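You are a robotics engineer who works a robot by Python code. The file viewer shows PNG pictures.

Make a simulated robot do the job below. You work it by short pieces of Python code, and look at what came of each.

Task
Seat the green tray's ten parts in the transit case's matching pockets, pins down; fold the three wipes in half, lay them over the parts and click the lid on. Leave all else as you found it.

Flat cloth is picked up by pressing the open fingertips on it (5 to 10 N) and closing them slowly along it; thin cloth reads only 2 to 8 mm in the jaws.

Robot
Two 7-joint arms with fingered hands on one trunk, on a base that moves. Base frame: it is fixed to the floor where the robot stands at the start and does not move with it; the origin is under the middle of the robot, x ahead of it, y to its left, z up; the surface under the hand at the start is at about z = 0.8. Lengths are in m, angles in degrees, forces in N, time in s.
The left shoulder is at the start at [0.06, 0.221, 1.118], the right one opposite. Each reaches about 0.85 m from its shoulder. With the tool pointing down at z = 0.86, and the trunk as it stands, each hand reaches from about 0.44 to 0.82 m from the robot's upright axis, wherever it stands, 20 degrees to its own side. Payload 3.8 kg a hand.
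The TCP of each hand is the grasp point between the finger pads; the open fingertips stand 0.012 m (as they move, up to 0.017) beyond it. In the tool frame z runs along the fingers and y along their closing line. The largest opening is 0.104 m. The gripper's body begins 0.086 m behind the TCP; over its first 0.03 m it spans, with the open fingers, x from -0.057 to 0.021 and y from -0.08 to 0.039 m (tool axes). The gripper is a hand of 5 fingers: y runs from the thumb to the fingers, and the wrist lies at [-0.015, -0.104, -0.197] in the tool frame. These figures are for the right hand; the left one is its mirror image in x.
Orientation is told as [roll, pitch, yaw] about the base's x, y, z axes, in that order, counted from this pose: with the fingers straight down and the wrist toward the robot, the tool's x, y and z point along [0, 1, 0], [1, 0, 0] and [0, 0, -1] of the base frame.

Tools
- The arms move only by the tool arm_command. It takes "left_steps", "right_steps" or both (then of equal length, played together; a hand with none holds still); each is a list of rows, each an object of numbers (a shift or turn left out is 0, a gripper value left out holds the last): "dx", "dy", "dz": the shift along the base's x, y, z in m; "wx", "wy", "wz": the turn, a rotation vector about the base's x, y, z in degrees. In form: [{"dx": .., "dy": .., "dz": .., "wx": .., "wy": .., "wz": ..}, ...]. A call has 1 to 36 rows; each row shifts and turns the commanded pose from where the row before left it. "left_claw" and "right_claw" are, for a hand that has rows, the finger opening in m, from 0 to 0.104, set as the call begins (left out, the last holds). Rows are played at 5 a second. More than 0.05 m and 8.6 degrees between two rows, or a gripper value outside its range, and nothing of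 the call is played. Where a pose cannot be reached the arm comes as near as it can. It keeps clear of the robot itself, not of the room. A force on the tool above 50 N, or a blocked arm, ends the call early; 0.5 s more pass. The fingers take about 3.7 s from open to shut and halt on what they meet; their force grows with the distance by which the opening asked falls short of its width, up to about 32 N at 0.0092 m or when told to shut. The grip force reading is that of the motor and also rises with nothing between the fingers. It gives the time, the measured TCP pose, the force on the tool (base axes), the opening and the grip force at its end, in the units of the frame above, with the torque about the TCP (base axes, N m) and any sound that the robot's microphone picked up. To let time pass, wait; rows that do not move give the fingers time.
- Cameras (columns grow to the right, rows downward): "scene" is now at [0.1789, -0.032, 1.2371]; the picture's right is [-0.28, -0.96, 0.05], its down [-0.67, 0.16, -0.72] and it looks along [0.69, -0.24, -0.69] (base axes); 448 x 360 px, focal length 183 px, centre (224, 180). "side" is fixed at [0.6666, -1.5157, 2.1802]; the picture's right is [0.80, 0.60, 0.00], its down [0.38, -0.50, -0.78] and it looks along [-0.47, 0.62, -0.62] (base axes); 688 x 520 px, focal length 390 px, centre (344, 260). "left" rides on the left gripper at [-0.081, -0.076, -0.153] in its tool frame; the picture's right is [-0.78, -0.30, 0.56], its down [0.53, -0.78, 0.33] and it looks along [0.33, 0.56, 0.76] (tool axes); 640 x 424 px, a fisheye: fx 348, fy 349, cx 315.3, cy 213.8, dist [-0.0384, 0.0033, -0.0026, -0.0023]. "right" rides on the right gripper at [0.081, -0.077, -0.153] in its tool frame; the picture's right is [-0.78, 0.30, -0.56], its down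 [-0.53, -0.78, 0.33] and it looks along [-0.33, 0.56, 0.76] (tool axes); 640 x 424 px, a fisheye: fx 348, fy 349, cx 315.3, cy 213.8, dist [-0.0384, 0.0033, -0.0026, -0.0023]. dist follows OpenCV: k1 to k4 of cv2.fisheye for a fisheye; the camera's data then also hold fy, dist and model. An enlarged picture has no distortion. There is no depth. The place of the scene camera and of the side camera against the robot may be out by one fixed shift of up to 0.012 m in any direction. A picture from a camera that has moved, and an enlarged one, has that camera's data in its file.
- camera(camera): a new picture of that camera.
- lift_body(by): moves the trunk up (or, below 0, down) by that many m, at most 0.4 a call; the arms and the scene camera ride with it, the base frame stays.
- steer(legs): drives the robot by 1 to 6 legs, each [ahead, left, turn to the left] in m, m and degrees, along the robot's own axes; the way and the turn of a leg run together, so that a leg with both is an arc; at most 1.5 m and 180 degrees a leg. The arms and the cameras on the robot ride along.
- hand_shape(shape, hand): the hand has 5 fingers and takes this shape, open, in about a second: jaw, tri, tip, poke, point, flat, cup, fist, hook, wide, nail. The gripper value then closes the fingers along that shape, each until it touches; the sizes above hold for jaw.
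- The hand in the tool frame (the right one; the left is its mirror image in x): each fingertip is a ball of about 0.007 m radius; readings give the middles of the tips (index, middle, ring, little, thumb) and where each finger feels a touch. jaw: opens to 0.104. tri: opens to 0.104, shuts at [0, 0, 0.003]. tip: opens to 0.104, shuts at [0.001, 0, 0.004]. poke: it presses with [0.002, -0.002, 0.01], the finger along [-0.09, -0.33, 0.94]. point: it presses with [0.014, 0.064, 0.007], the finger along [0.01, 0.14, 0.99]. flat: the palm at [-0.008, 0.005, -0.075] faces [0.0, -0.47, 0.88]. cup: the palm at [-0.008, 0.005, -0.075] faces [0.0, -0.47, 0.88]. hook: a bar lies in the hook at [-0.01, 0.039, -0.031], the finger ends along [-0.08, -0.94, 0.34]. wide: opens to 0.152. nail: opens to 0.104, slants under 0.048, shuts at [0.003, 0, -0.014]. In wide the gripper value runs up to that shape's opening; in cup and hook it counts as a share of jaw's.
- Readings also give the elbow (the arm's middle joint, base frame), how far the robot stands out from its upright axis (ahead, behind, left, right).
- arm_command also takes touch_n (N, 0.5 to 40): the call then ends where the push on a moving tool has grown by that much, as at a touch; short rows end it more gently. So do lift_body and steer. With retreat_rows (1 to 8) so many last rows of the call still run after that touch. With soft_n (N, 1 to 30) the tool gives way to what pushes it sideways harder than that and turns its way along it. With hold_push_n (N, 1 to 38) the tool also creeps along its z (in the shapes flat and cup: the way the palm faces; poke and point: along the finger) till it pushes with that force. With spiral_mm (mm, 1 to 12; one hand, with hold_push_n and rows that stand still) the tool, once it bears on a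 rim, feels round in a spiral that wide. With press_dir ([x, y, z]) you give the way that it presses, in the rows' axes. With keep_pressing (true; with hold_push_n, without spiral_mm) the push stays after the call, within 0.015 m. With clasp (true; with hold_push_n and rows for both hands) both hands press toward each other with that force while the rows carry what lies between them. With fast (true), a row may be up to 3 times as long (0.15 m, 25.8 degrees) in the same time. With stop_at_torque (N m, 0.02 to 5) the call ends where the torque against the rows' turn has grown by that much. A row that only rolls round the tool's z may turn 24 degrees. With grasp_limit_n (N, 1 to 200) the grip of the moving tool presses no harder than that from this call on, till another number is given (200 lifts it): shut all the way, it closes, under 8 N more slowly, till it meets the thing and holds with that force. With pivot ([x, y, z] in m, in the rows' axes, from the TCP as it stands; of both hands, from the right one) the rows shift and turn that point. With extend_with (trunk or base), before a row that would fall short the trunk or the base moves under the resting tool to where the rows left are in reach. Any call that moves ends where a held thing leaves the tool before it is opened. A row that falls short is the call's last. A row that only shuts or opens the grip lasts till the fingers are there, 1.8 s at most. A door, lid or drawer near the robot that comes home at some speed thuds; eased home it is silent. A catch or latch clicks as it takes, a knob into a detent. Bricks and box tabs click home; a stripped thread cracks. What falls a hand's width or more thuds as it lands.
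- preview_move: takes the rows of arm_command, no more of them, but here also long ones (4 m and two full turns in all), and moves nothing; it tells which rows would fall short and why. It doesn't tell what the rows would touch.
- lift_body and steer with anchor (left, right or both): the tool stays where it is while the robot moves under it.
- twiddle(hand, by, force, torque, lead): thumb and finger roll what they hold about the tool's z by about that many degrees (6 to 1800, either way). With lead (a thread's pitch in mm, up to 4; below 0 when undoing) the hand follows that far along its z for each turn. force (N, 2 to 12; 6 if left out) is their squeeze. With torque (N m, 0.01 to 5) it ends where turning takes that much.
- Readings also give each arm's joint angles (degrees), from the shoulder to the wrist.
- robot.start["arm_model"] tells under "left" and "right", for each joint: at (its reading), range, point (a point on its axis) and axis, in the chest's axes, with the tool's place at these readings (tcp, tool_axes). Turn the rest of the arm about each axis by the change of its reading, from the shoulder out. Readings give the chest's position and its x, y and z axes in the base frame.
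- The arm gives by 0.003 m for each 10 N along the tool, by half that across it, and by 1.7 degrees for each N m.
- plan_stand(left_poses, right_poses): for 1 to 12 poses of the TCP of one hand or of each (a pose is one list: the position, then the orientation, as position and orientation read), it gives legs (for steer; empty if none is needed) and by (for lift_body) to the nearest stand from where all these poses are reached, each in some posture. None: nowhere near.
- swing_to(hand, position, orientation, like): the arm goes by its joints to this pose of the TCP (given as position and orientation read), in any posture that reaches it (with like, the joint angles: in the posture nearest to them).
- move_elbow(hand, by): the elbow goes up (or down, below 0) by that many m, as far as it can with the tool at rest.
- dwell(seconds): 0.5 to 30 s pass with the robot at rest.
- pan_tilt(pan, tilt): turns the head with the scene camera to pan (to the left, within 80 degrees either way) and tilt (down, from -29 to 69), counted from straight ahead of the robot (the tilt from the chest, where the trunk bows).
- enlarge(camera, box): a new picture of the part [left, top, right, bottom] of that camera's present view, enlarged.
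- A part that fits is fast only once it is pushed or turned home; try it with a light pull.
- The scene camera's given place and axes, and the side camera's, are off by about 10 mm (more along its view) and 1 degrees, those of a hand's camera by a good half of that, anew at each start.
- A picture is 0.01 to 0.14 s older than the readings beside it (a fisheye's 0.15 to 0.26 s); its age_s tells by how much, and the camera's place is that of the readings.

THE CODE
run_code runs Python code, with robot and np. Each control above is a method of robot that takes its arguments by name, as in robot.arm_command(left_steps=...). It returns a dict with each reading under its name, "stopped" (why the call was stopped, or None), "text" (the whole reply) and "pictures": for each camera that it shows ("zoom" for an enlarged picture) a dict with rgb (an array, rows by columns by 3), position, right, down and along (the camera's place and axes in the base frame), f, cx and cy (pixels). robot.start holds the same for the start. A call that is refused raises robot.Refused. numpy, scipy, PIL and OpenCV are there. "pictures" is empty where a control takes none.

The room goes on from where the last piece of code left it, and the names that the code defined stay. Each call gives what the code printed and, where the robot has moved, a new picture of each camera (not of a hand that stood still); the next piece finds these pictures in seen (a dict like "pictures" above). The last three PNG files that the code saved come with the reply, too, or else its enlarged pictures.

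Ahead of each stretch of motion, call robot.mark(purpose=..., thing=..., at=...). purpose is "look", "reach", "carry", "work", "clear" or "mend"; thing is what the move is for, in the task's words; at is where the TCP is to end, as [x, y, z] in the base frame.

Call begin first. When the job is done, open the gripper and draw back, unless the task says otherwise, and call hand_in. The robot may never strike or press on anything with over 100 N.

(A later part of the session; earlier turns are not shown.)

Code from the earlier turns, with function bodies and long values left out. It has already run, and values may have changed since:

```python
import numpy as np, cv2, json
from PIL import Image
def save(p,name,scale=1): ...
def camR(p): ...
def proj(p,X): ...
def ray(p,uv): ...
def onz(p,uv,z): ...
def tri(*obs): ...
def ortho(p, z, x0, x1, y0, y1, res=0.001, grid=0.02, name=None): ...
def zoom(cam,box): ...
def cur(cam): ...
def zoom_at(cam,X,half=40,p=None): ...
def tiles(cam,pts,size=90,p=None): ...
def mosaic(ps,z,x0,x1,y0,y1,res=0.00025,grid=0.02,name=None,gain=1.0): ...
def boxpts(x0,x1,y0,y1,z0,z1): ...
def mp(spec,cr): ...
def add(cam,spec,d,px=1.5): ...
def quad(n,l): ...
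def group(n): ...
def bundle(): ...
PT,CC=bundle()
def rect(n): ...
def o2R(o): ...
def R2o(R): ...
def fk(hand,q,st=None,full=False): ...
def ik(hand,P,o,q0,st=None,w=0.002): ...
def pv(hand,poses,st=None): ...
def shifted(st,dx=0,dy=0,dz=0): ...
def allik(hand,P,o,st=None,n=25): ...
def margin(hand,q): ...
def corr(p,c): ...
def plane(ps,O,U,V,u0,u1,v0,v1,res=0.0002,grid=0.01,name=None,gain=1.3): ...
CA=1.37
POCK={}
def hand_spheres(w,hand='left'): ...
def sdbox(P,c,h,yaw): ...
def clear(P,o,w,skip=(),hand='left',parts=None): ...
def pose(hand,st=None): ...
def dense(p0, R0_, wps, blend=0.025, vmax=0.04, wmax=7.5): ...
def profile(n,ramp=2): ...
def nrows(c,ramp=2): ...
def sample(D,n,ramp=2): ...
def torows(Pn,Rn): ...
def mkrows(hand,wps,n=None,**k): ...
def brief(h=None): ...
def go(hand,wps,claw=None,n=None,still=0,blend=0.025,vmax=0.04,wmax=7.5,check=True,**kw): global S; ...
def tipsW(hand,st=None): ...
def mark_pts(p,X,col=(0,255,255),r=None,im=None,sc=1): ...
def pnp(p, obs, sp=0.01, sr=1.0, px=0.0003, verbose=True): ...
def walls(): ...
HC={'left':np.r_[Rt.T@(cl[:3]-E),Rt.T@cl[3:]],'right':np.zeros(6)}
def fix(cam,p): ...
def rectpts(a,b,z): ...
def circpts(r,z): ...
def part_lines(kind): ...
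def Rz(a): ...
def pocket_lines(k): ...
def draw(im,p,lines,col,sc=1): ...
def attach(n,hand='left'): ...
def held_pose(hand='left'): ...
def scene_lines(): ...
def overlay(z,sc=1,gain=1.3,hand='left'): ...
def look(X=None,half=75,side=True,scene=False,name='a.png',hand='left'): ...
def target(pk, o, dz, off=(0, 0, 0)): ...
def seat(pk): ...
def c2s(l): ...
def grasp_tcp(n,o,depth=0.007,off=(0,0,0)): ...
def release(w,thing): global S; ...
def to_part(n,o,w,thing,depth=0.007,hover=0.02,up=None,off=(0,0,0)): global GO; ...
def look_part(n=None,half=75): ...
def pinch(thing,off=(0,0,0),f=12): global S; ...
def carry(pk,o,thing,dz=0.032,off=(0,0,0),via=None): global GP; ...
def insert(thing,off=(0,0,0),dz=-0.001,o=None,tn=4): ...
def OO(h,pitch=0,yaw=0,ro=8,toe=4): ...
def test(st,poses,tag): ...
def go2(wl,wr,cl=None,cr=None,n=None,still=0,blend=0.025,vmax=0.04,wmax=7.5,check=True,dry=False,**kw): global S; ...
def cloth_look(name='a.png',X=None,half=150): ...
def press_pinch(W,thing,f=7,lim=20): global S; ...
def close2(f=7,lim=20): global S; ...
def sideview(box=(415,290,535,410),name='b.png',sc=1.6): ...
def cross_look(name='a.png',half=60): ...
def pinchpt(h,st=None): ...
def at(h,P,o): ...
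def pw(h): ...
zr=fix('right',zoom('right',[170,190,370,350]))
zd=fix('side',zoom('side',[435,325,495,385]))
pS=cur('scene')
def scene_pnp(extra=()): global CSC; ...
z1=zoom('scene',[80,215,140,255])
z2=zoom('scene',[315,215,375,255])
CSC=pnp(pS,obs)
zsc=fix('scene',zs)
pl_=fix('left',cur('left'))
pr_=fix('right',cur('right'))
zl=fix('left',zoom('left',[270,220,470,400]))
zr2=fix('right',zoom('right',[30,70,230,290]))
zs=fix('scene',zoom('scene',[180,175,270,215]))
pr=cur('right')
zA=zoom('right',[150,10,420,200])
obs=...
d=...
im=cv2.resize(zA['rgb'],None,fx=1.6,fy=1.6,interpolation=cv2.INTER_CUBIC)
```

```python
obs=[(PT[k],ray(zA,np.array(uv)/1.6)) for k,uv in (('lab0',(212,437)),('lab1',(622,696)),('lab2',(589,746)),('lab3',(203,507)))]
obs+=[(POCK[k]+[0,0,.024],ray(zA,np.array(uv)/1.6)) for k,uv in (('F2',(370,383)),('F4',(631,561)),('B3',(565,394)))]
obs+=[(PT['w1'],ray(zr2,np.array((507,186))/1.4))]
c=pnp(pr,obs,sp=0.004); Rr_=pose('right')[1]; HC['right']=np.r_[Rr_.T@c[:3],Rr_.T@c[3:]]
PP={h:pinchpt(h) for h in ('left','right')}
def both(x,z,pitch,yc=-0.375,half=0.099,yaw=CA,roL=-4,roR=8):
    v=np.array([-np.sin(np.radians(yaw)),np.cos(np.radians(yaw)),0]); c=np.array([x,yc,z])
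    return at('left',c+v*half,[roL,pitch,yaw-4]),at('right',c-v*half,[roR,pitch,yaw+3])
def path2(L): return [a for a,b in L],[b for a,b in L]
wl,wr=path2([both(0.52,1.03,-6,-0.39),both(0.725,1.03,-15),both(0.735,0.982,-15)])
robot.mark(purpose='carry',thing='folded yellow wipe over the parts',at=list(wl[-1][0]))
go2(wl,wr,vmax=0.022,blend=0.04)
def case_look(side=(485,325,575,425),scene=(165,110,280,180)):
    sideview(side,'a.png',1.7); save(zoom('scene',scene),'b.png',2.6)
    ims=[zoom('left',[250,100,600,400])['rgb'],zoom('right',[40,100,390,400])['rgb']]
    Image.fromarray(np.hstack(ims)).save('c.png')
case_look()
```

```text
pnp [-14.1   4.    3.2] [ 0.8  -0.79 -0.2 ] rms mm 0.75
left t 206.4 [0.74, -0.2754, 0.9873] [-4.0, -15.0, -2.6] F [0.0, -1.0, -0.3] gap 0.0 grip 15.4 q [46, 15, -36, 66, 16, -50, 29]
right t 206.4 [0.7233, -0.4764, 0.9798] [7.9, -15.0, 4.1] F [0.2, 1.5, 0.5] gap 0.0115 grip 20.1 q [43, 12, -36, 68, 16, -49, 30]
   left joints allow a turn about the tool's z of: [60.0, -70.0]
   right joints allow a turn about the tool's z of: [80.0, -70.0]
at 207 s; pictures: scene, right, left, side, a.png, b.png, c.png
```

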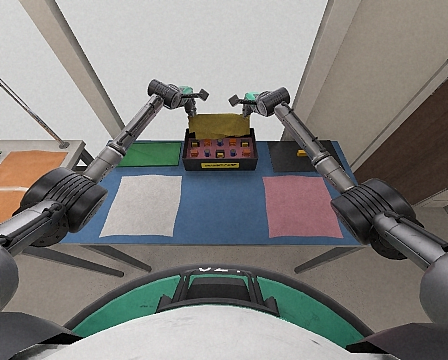

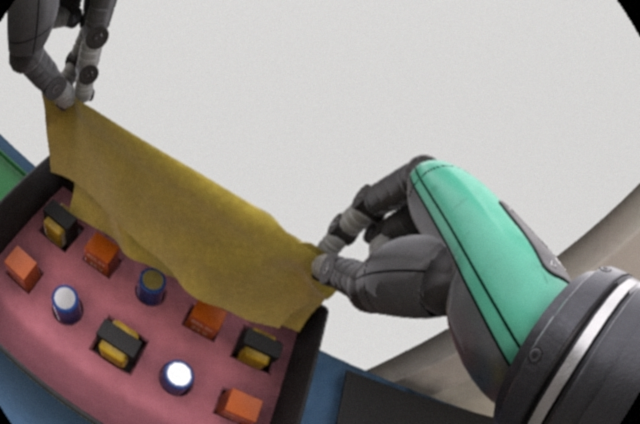

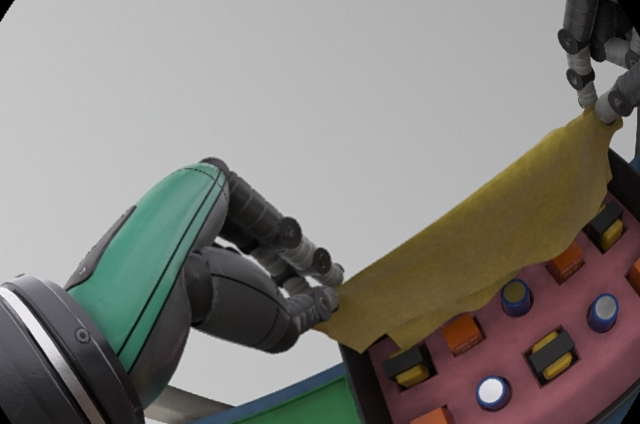

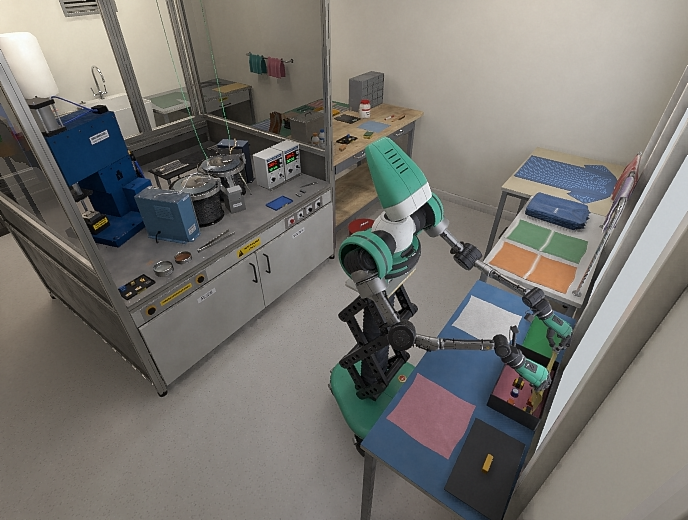

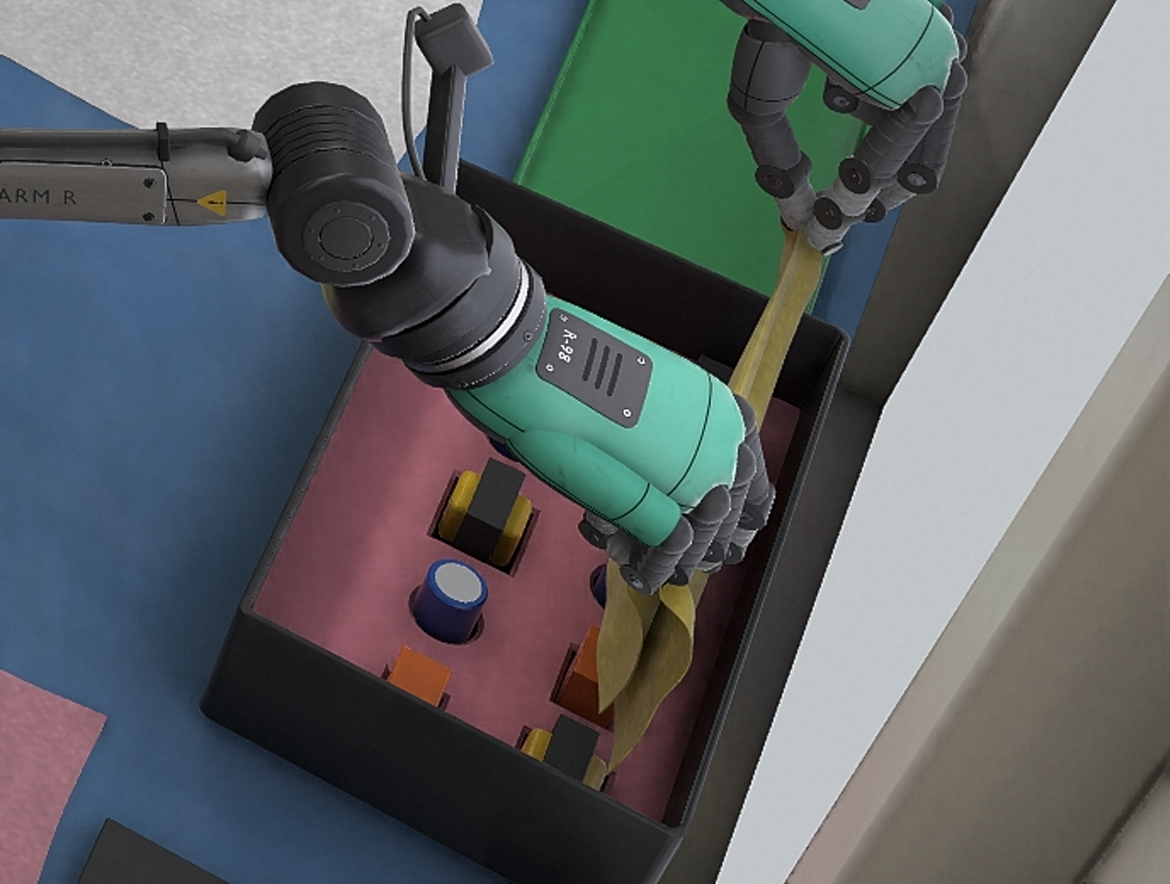

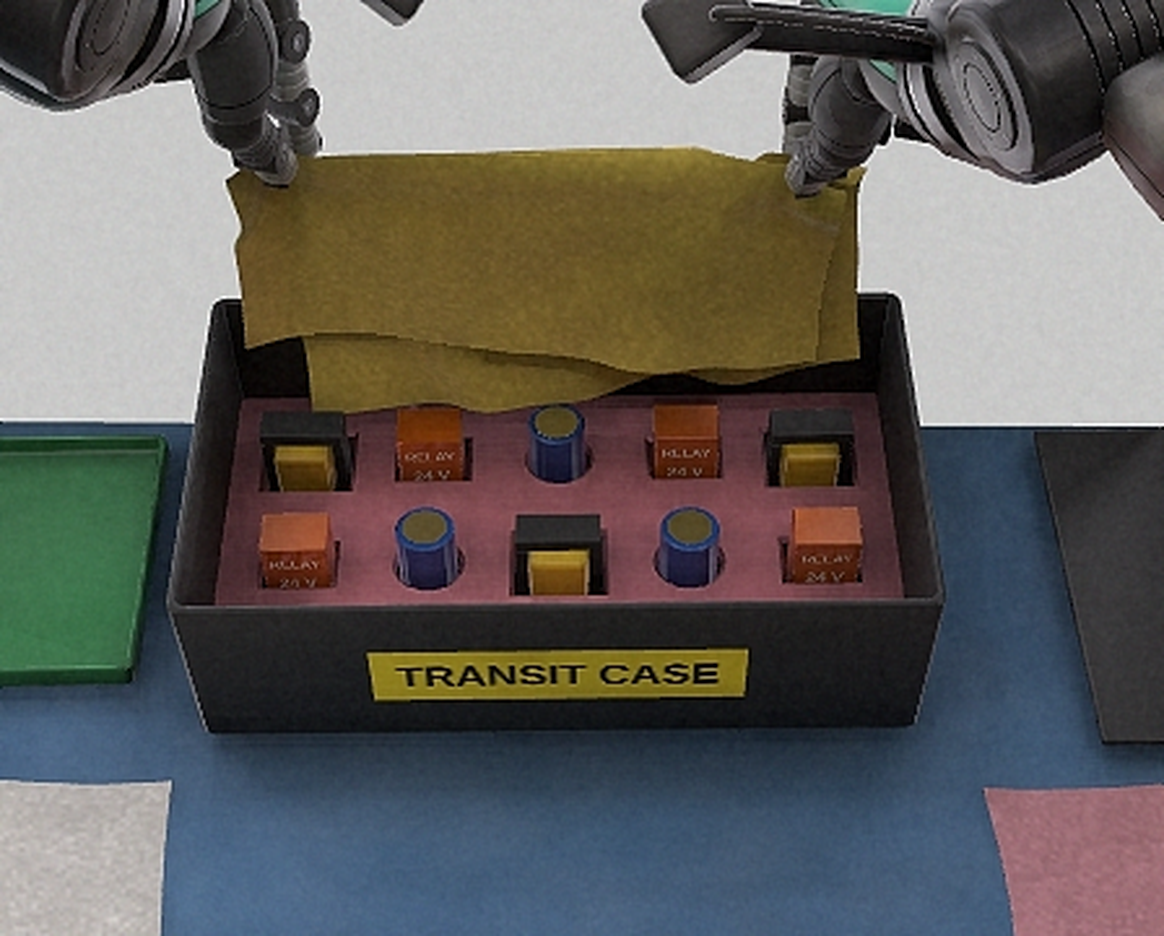

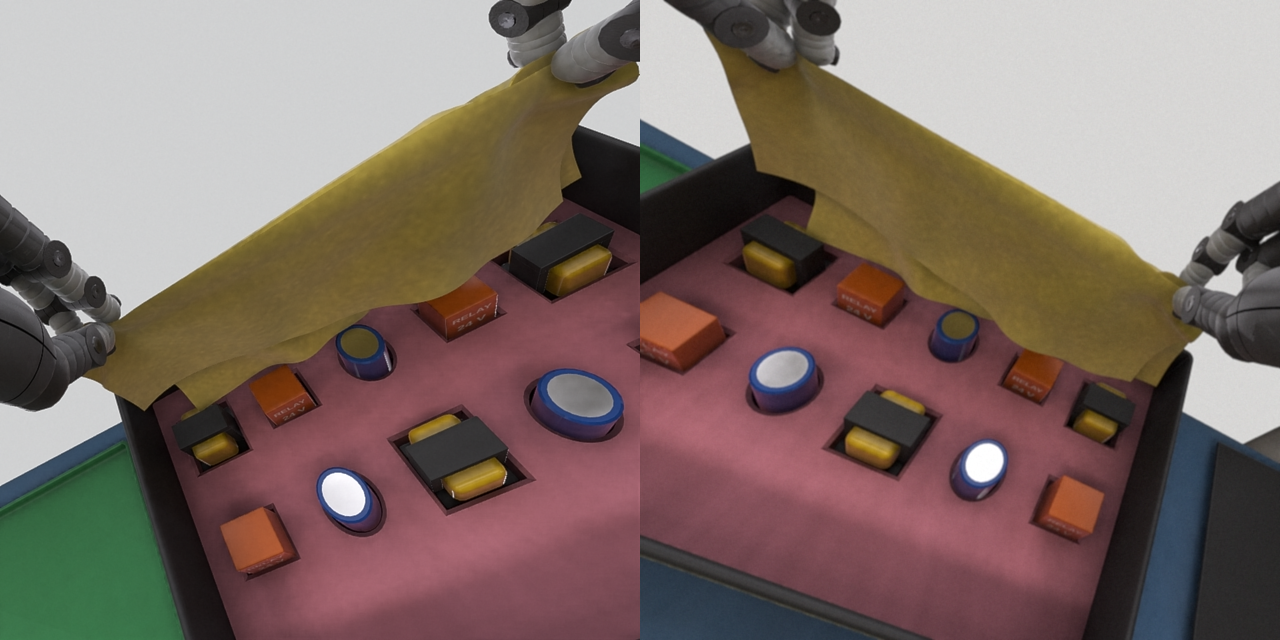

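```python
wl,wr=path2([both(0.754,0.972,-15,-0.376,0.098),both(0.750,0.953,-15,-0.379,0.098),both(0.72,0.933,-13,-0.380,0.098),both(0.685,0.905,-9,-0.380,0.098),both(0.657,0.874,-5,-0.380,0.098)])
robot.mark(purpose='carry',thing='folded yellow wipe over the parts',at=list(wl[-1][0]))
go2(wl,wr,vmax=0.011,blend=0.015)
case_look()
```

```text
left t 210.7 [0.6625, -0.2814, 0.8766] [-4.0, -4.8, -2.8] F [0.0, -0.3, 0.0] gap 0.0 grip 15.1 q [35, 17, -39, 70, 16, -51, 32]
right t 210.7 [0.6448, -0.4811, 0.8753] [8.2, -5.3, 4.5] F [-0.4, 0.7, -0.1] gap 0.0115 grip 19.9 q [32, 16, -38, 73, 17, -50, 32]
   left joints allow a turn about the tool's z of: [70.0, -80.0]
   right joints allow a turn about the tool's z of: [80.0, -70.0]
at 211 s; pictures: scene, right, left, side, a.png, b.png, c.png
```

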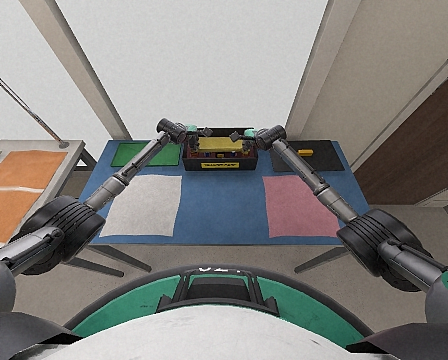

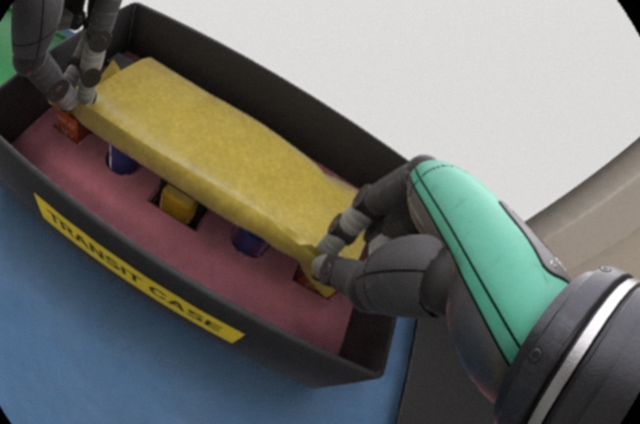

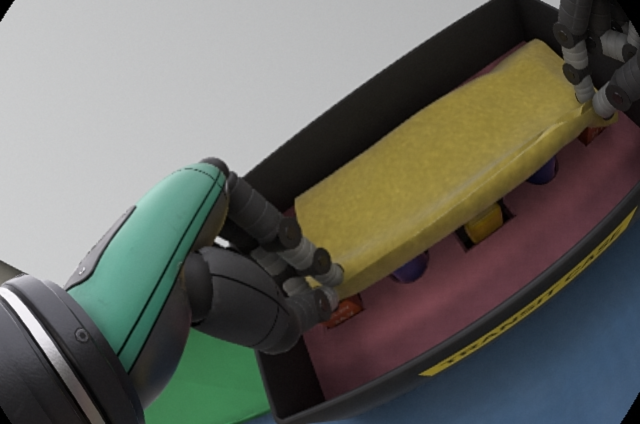

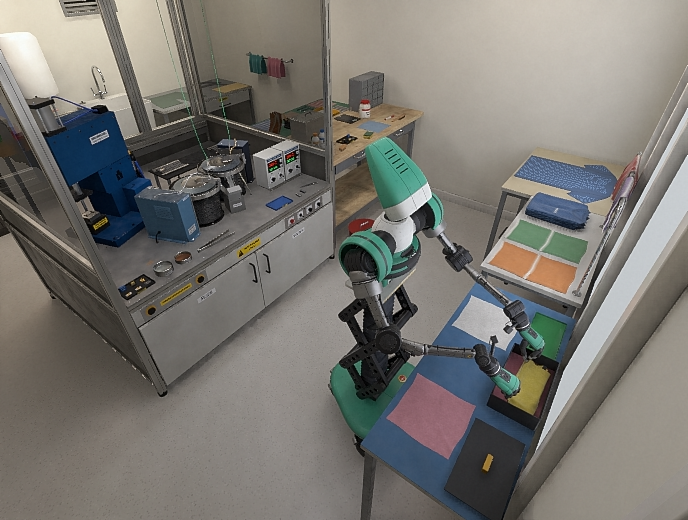

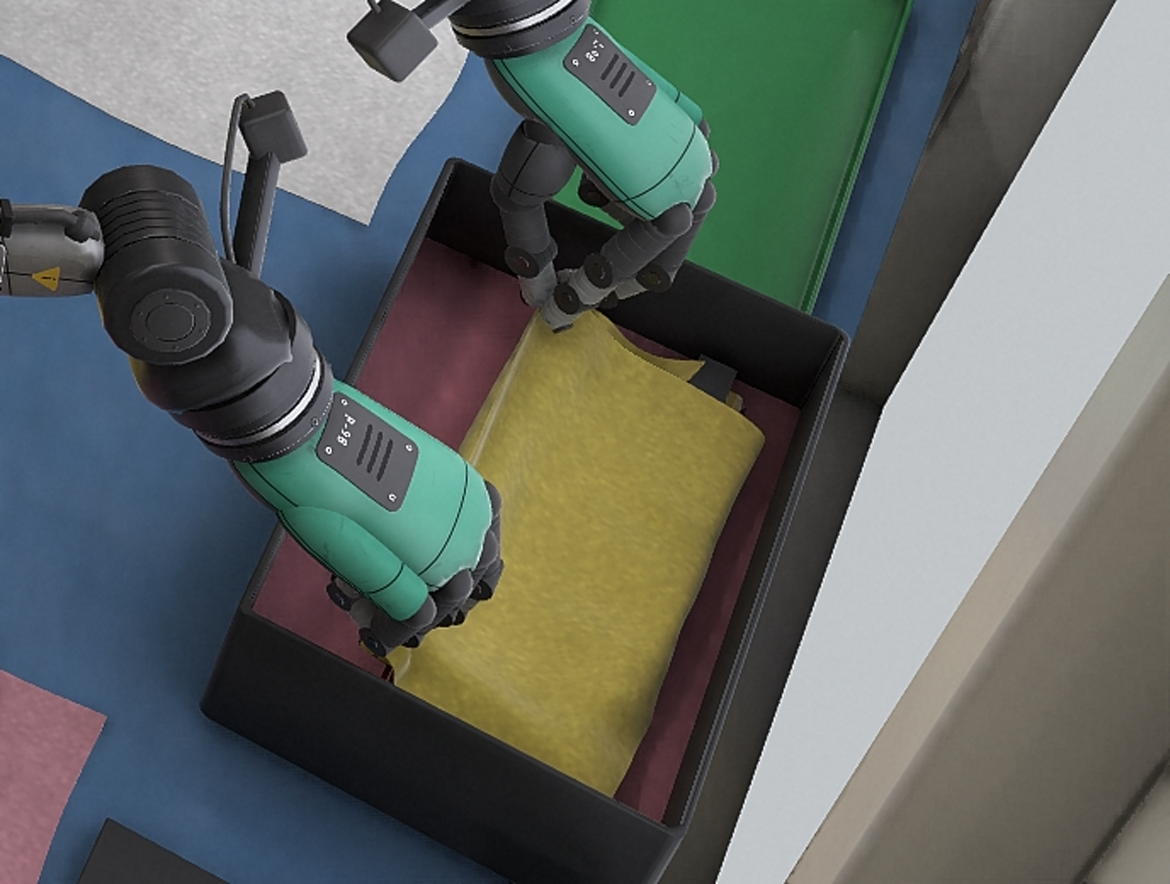

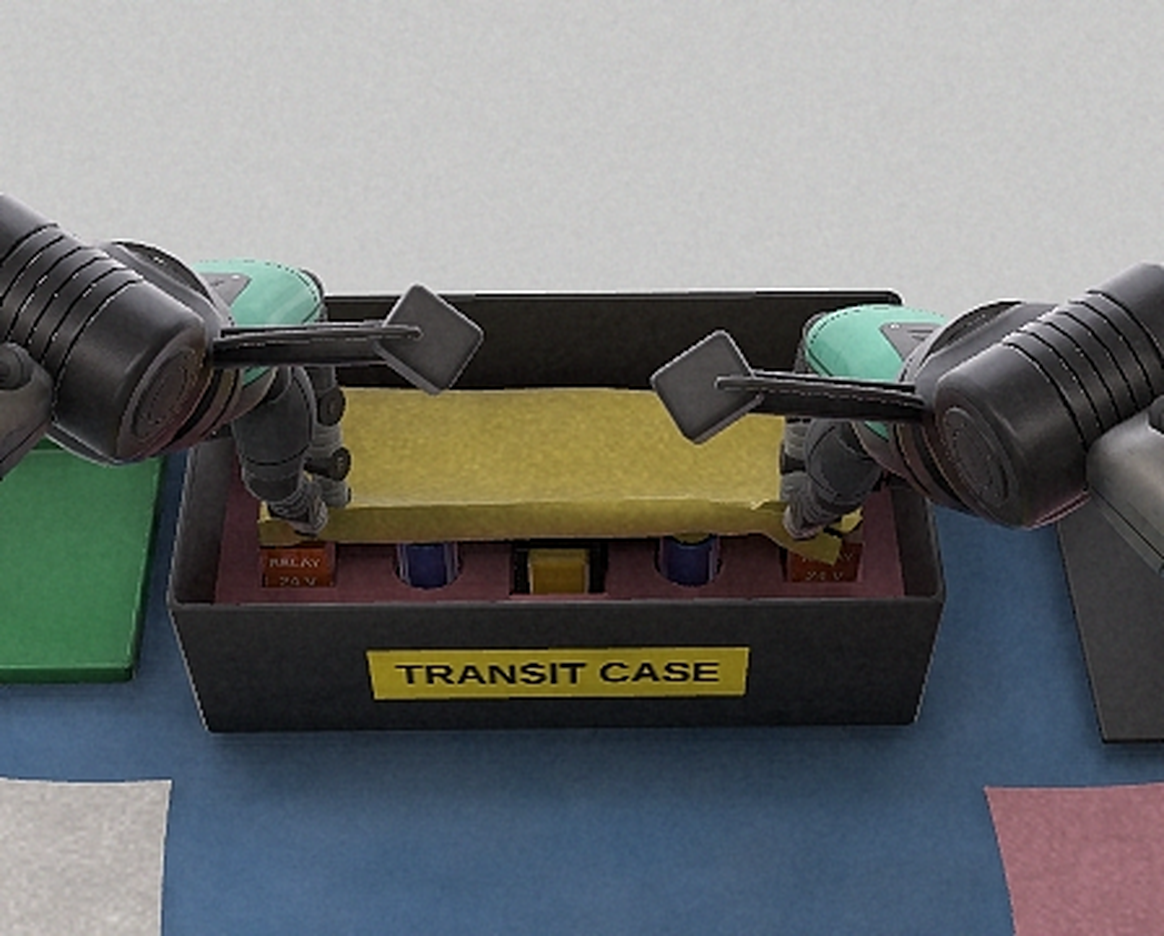

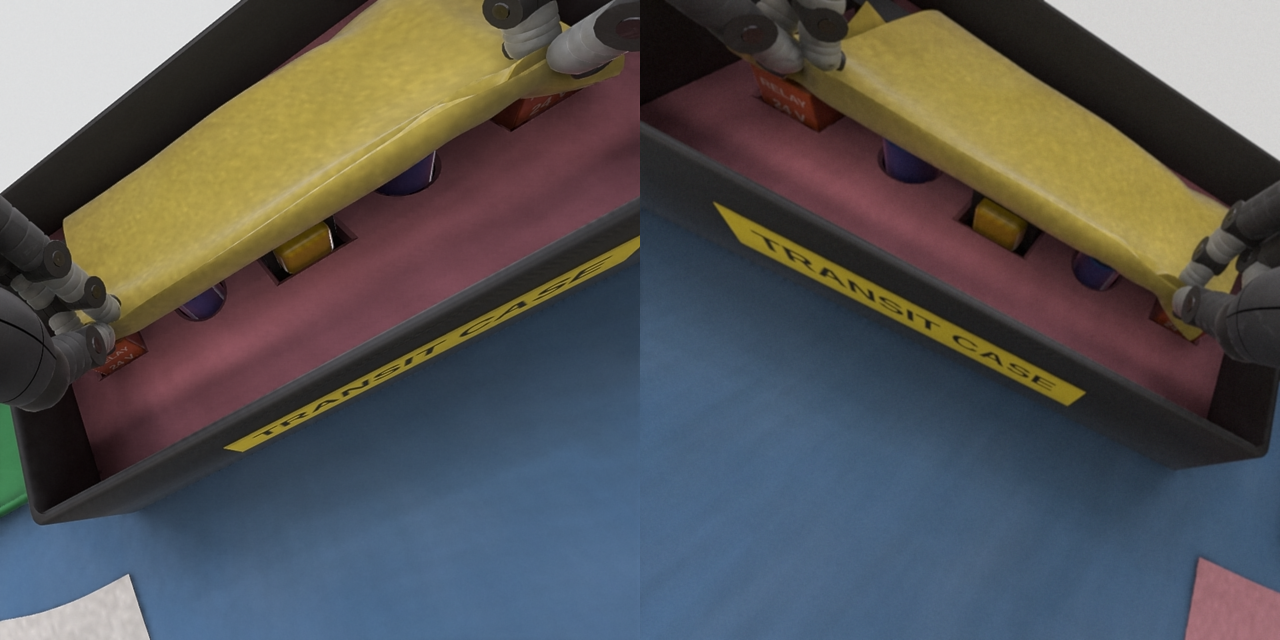

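```python
TD=[fix('side',p) for p in tiles('side',boxpts(0.62,0.78,-0.53,-0.23,0.85,0.86),60)]
mosaic(TD,0.856,0.59,0.79,-0.55,-0.22,0.00028,0.02,'a.png',gain=1.3)
z1=fix('right',zoom_at('right',[0.735,-0.28,0.855],45)); z2=fix('left',zoom_at('left',[0.735,-0.28,0.855],55))
z3=fix('left',zoom_at('left',[0.735,-0.49,0.855],45)); z4=fix('side',zoom_at('side',[0.735,-0.28,0.855],10,fix('side',cur('side'))))
im=np.vstack([np.hstack([z1['rgb'],z2['rgb']]),np.hstack([z3['rgb'],cv2.resize(z4['rgb'][:,84:604],(640,640))])])
Image.fromarray((255*(im/255.)**(1/1.4)).astype(np.uint8)).save('b.png')
```

```text
at 211 s; pictures: a.png, b.png
```

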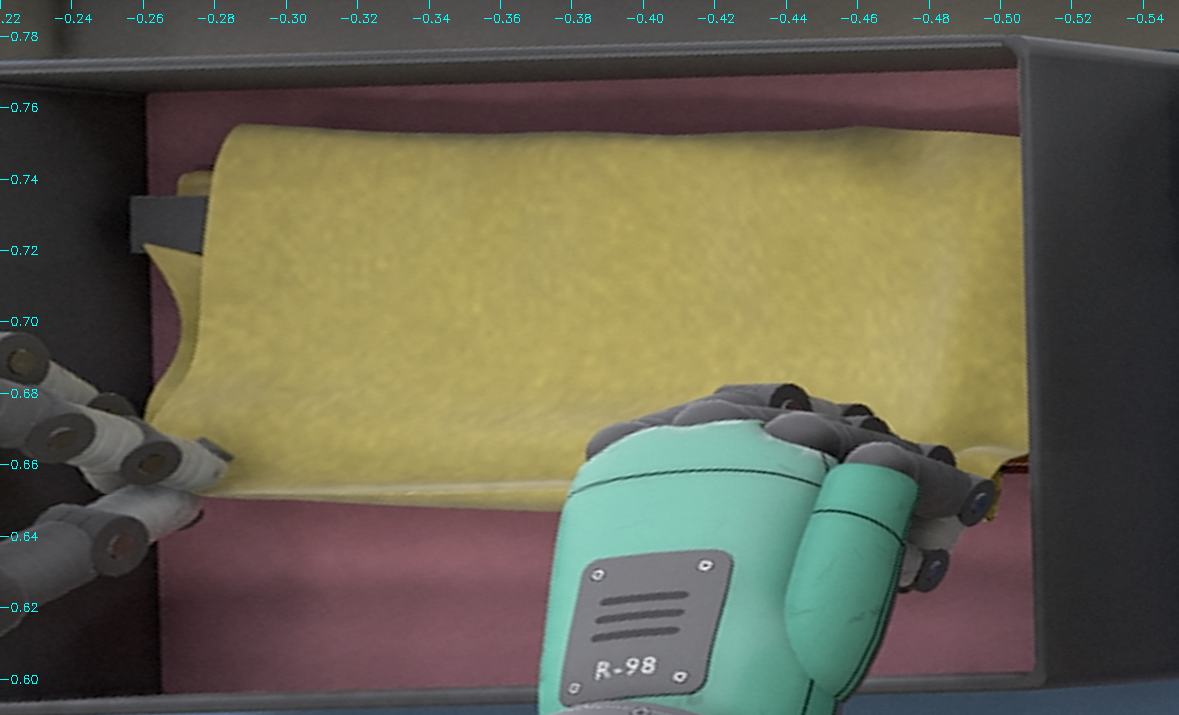

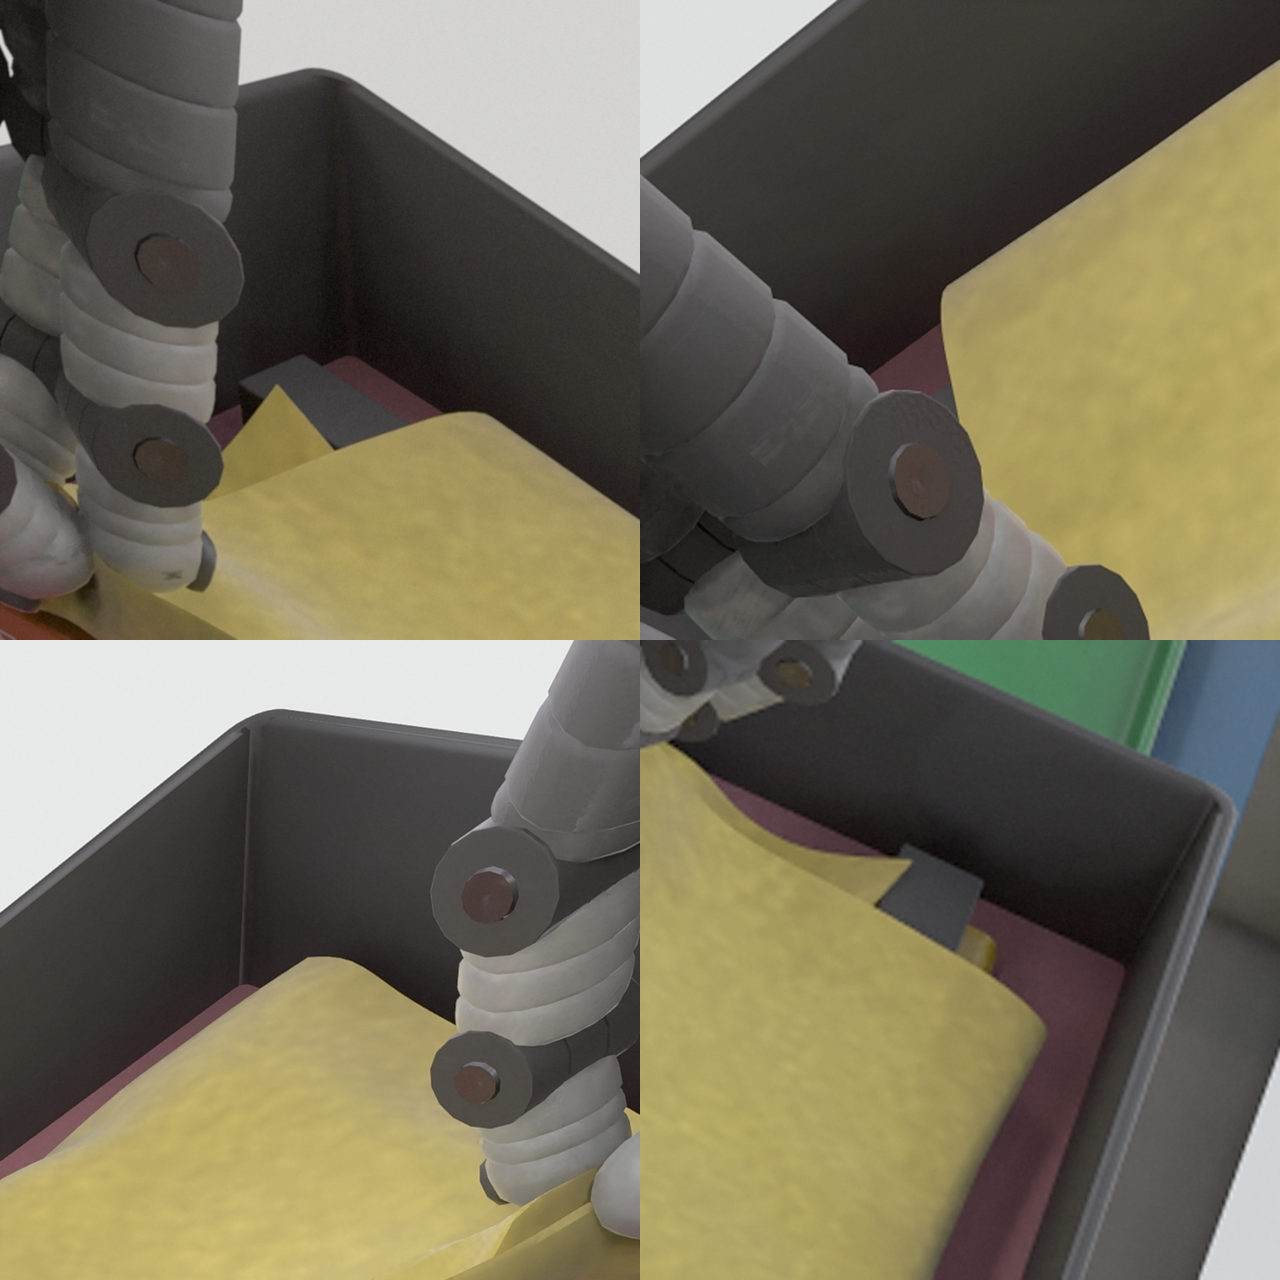

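```python
robot.mark(purpose='mend',thing='yellow wipe: back to the table to even the fold',at=[0.42,-0.29,0.816])
wl,wr=path2([both(0.69,0.95,-8,-0.380,0.098),both(0.67,1.035,-8,-0.382,0.098),both(0.575,1.025,-5,-0.388,0.098,0),both(0.565,0.945,-3,-0.392,0.098,0)])
go2(wl,wr,vmax=0.022,blend=0.04)
wl,wr=path2([both(0.545,0.92,-3,-0.392,0.098,0),both(0.44,0.828,-2,-0.392,0.098,0,0),both(0.415,0.8165,-1,-0.392,0.098,0,0)])
go2(wl,wr,vmax=0.014,blend=0.02)
def table_look(x0=0.33,x1=0.60,y0=-0.56,y1=-0.22):
    T=[fix('side',p) for p in tiles('side',boxpts(x0,x1,y0,y1,0.8,0.81),75)]
    mosaic(T,0.804,x0,x1,y0,y1,0.00032,0.02,'a.png',gain=1.2)
table_look(); cross_look('b.png',half=110)
```

```text
left t 214.9 [0.5732, -0.2934, 0.9478] [-4.3, -3.0, -3.7] F [0.2, 0.2, 0.1] gap 0.0 grip 15.0 q [26, 26, -37, 102, 16, -70, 38]
right t 214.9 [0.5515, -0.4929, 0.9467] [7.9, -2.5, 3.0] F [0.1, 0.3, 0.4] gap 0.0115 grip 20.0 q [22, 27, -35, 106, 17, -70, 40]
   left joints allow a turn about the tool's z of: [150.0, -110.0]
   right joints allow a turn about the tool's z of: [90.0, -200.0]
left t 219.6 [0.4227, -0.2941, 0.8201] [-0.2, -1.4, -4.1] F [-0.8, -0.1, 1.3] gap 0.0 grip 14.9 q [2, 33, -44, 112, -6, -62, 53]
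right t 219.6 [0.401, -0.4922, 0.8184] [8.0, -1.3, 2.9] F [1.1, 0.9, 2.1] gap 0.0115 grip 19.8 q [-6, 33, -39, 114, -4, -55, 53]
   left joints allow a turn about the tool's z of: [230.0, -90.0]
   right joints allow a turn about the tool's z of: [70.0, -60.0]
at 220 s; pictures: scene, right, left, side, a.png, b.png
```

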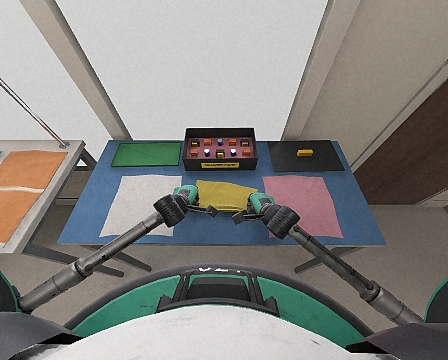

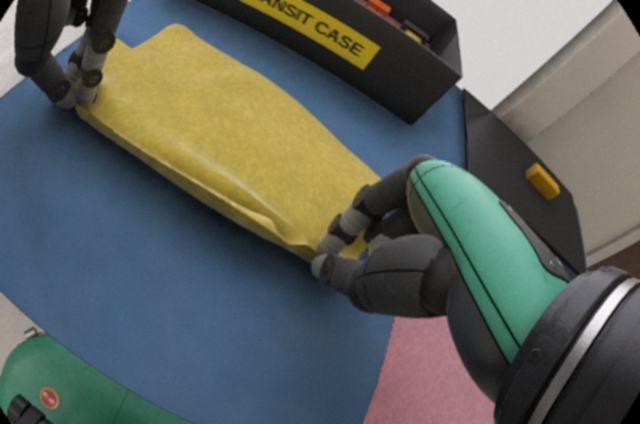

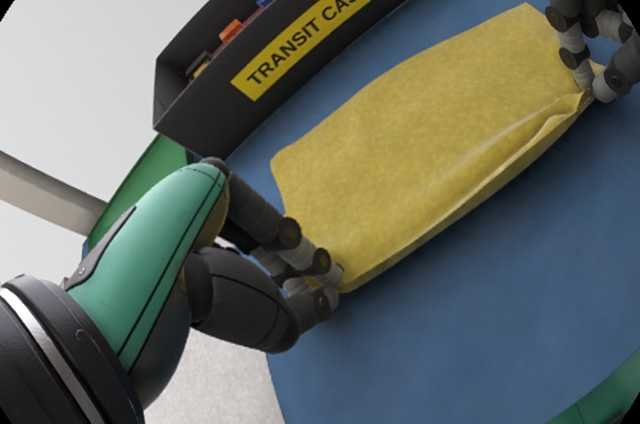

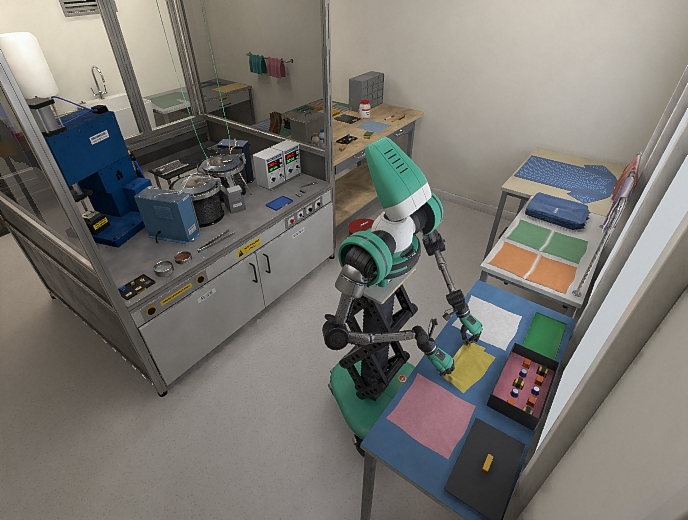

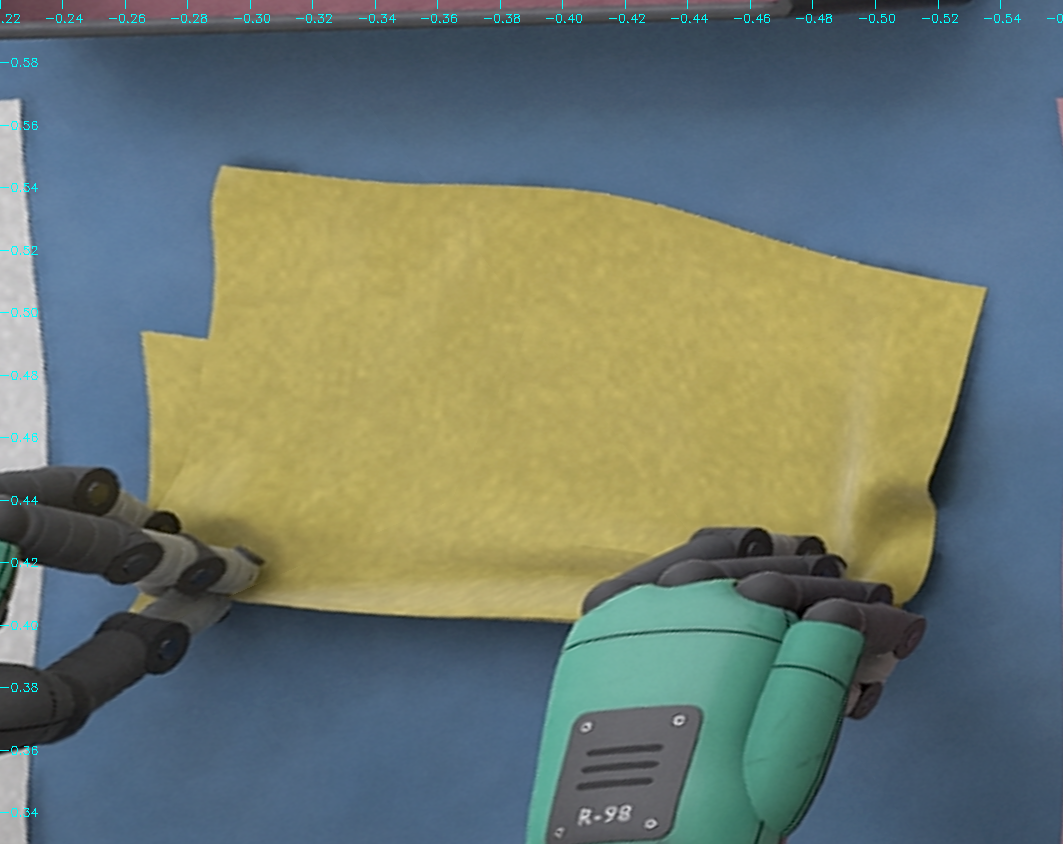

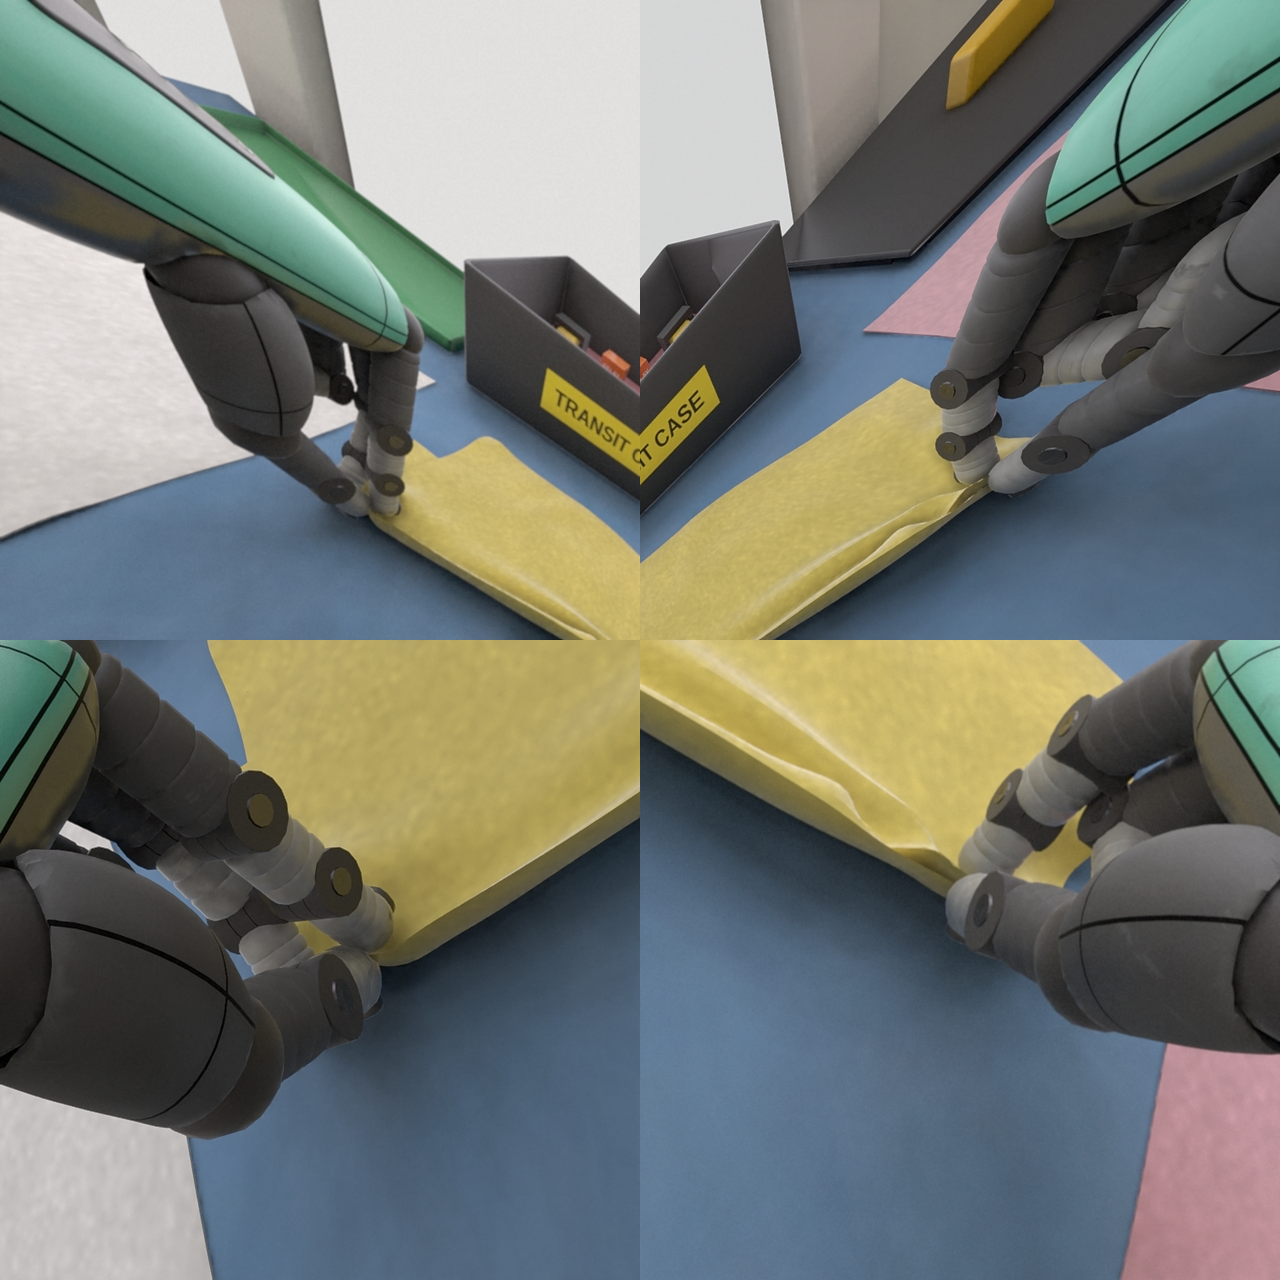

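```python
robot.mark(purpose='mend',thing='yellow wipe: grip its left end at the true middle',at=[0.43,-0.298,0.816])
S=robot.arm_command(left_steps=[{'dx':0.}]*2,left_claw=0.03); brief('left')
go('left',[([0.425,-0.295,0.835],None),([0.430,-0.297,0.845],[0,-0.7,-3])],vmax=0.012,blend=0.01)
table_look(); cross_look('b.png',half=90)
```

```text
left t 220.8 [0.4238, -0.2934, 0.8194] [-0.1, -1.4, -4.2] F [-0.1, 0.4, 0.0] gap 0.0311 grip 0.1 q [2, 33, -44, 112, -6, -62, 52]
   left joints allow a turn about the tool's z of: [230.0, -90.0]
left t 222.1 [0.4296, -0.2968, 0.8445] [0.3, -0.4, -3.1] F [-0.2, 0.3, -0.2] gap 0.0311 grip 0.0 q [3, 32, -43, 114, -4, -67, 51]
   left joints allow a turn about the tool's z of: [230.0, -100.0]
at 222 s; pictures: scene, left, side, a.png, b.png
```

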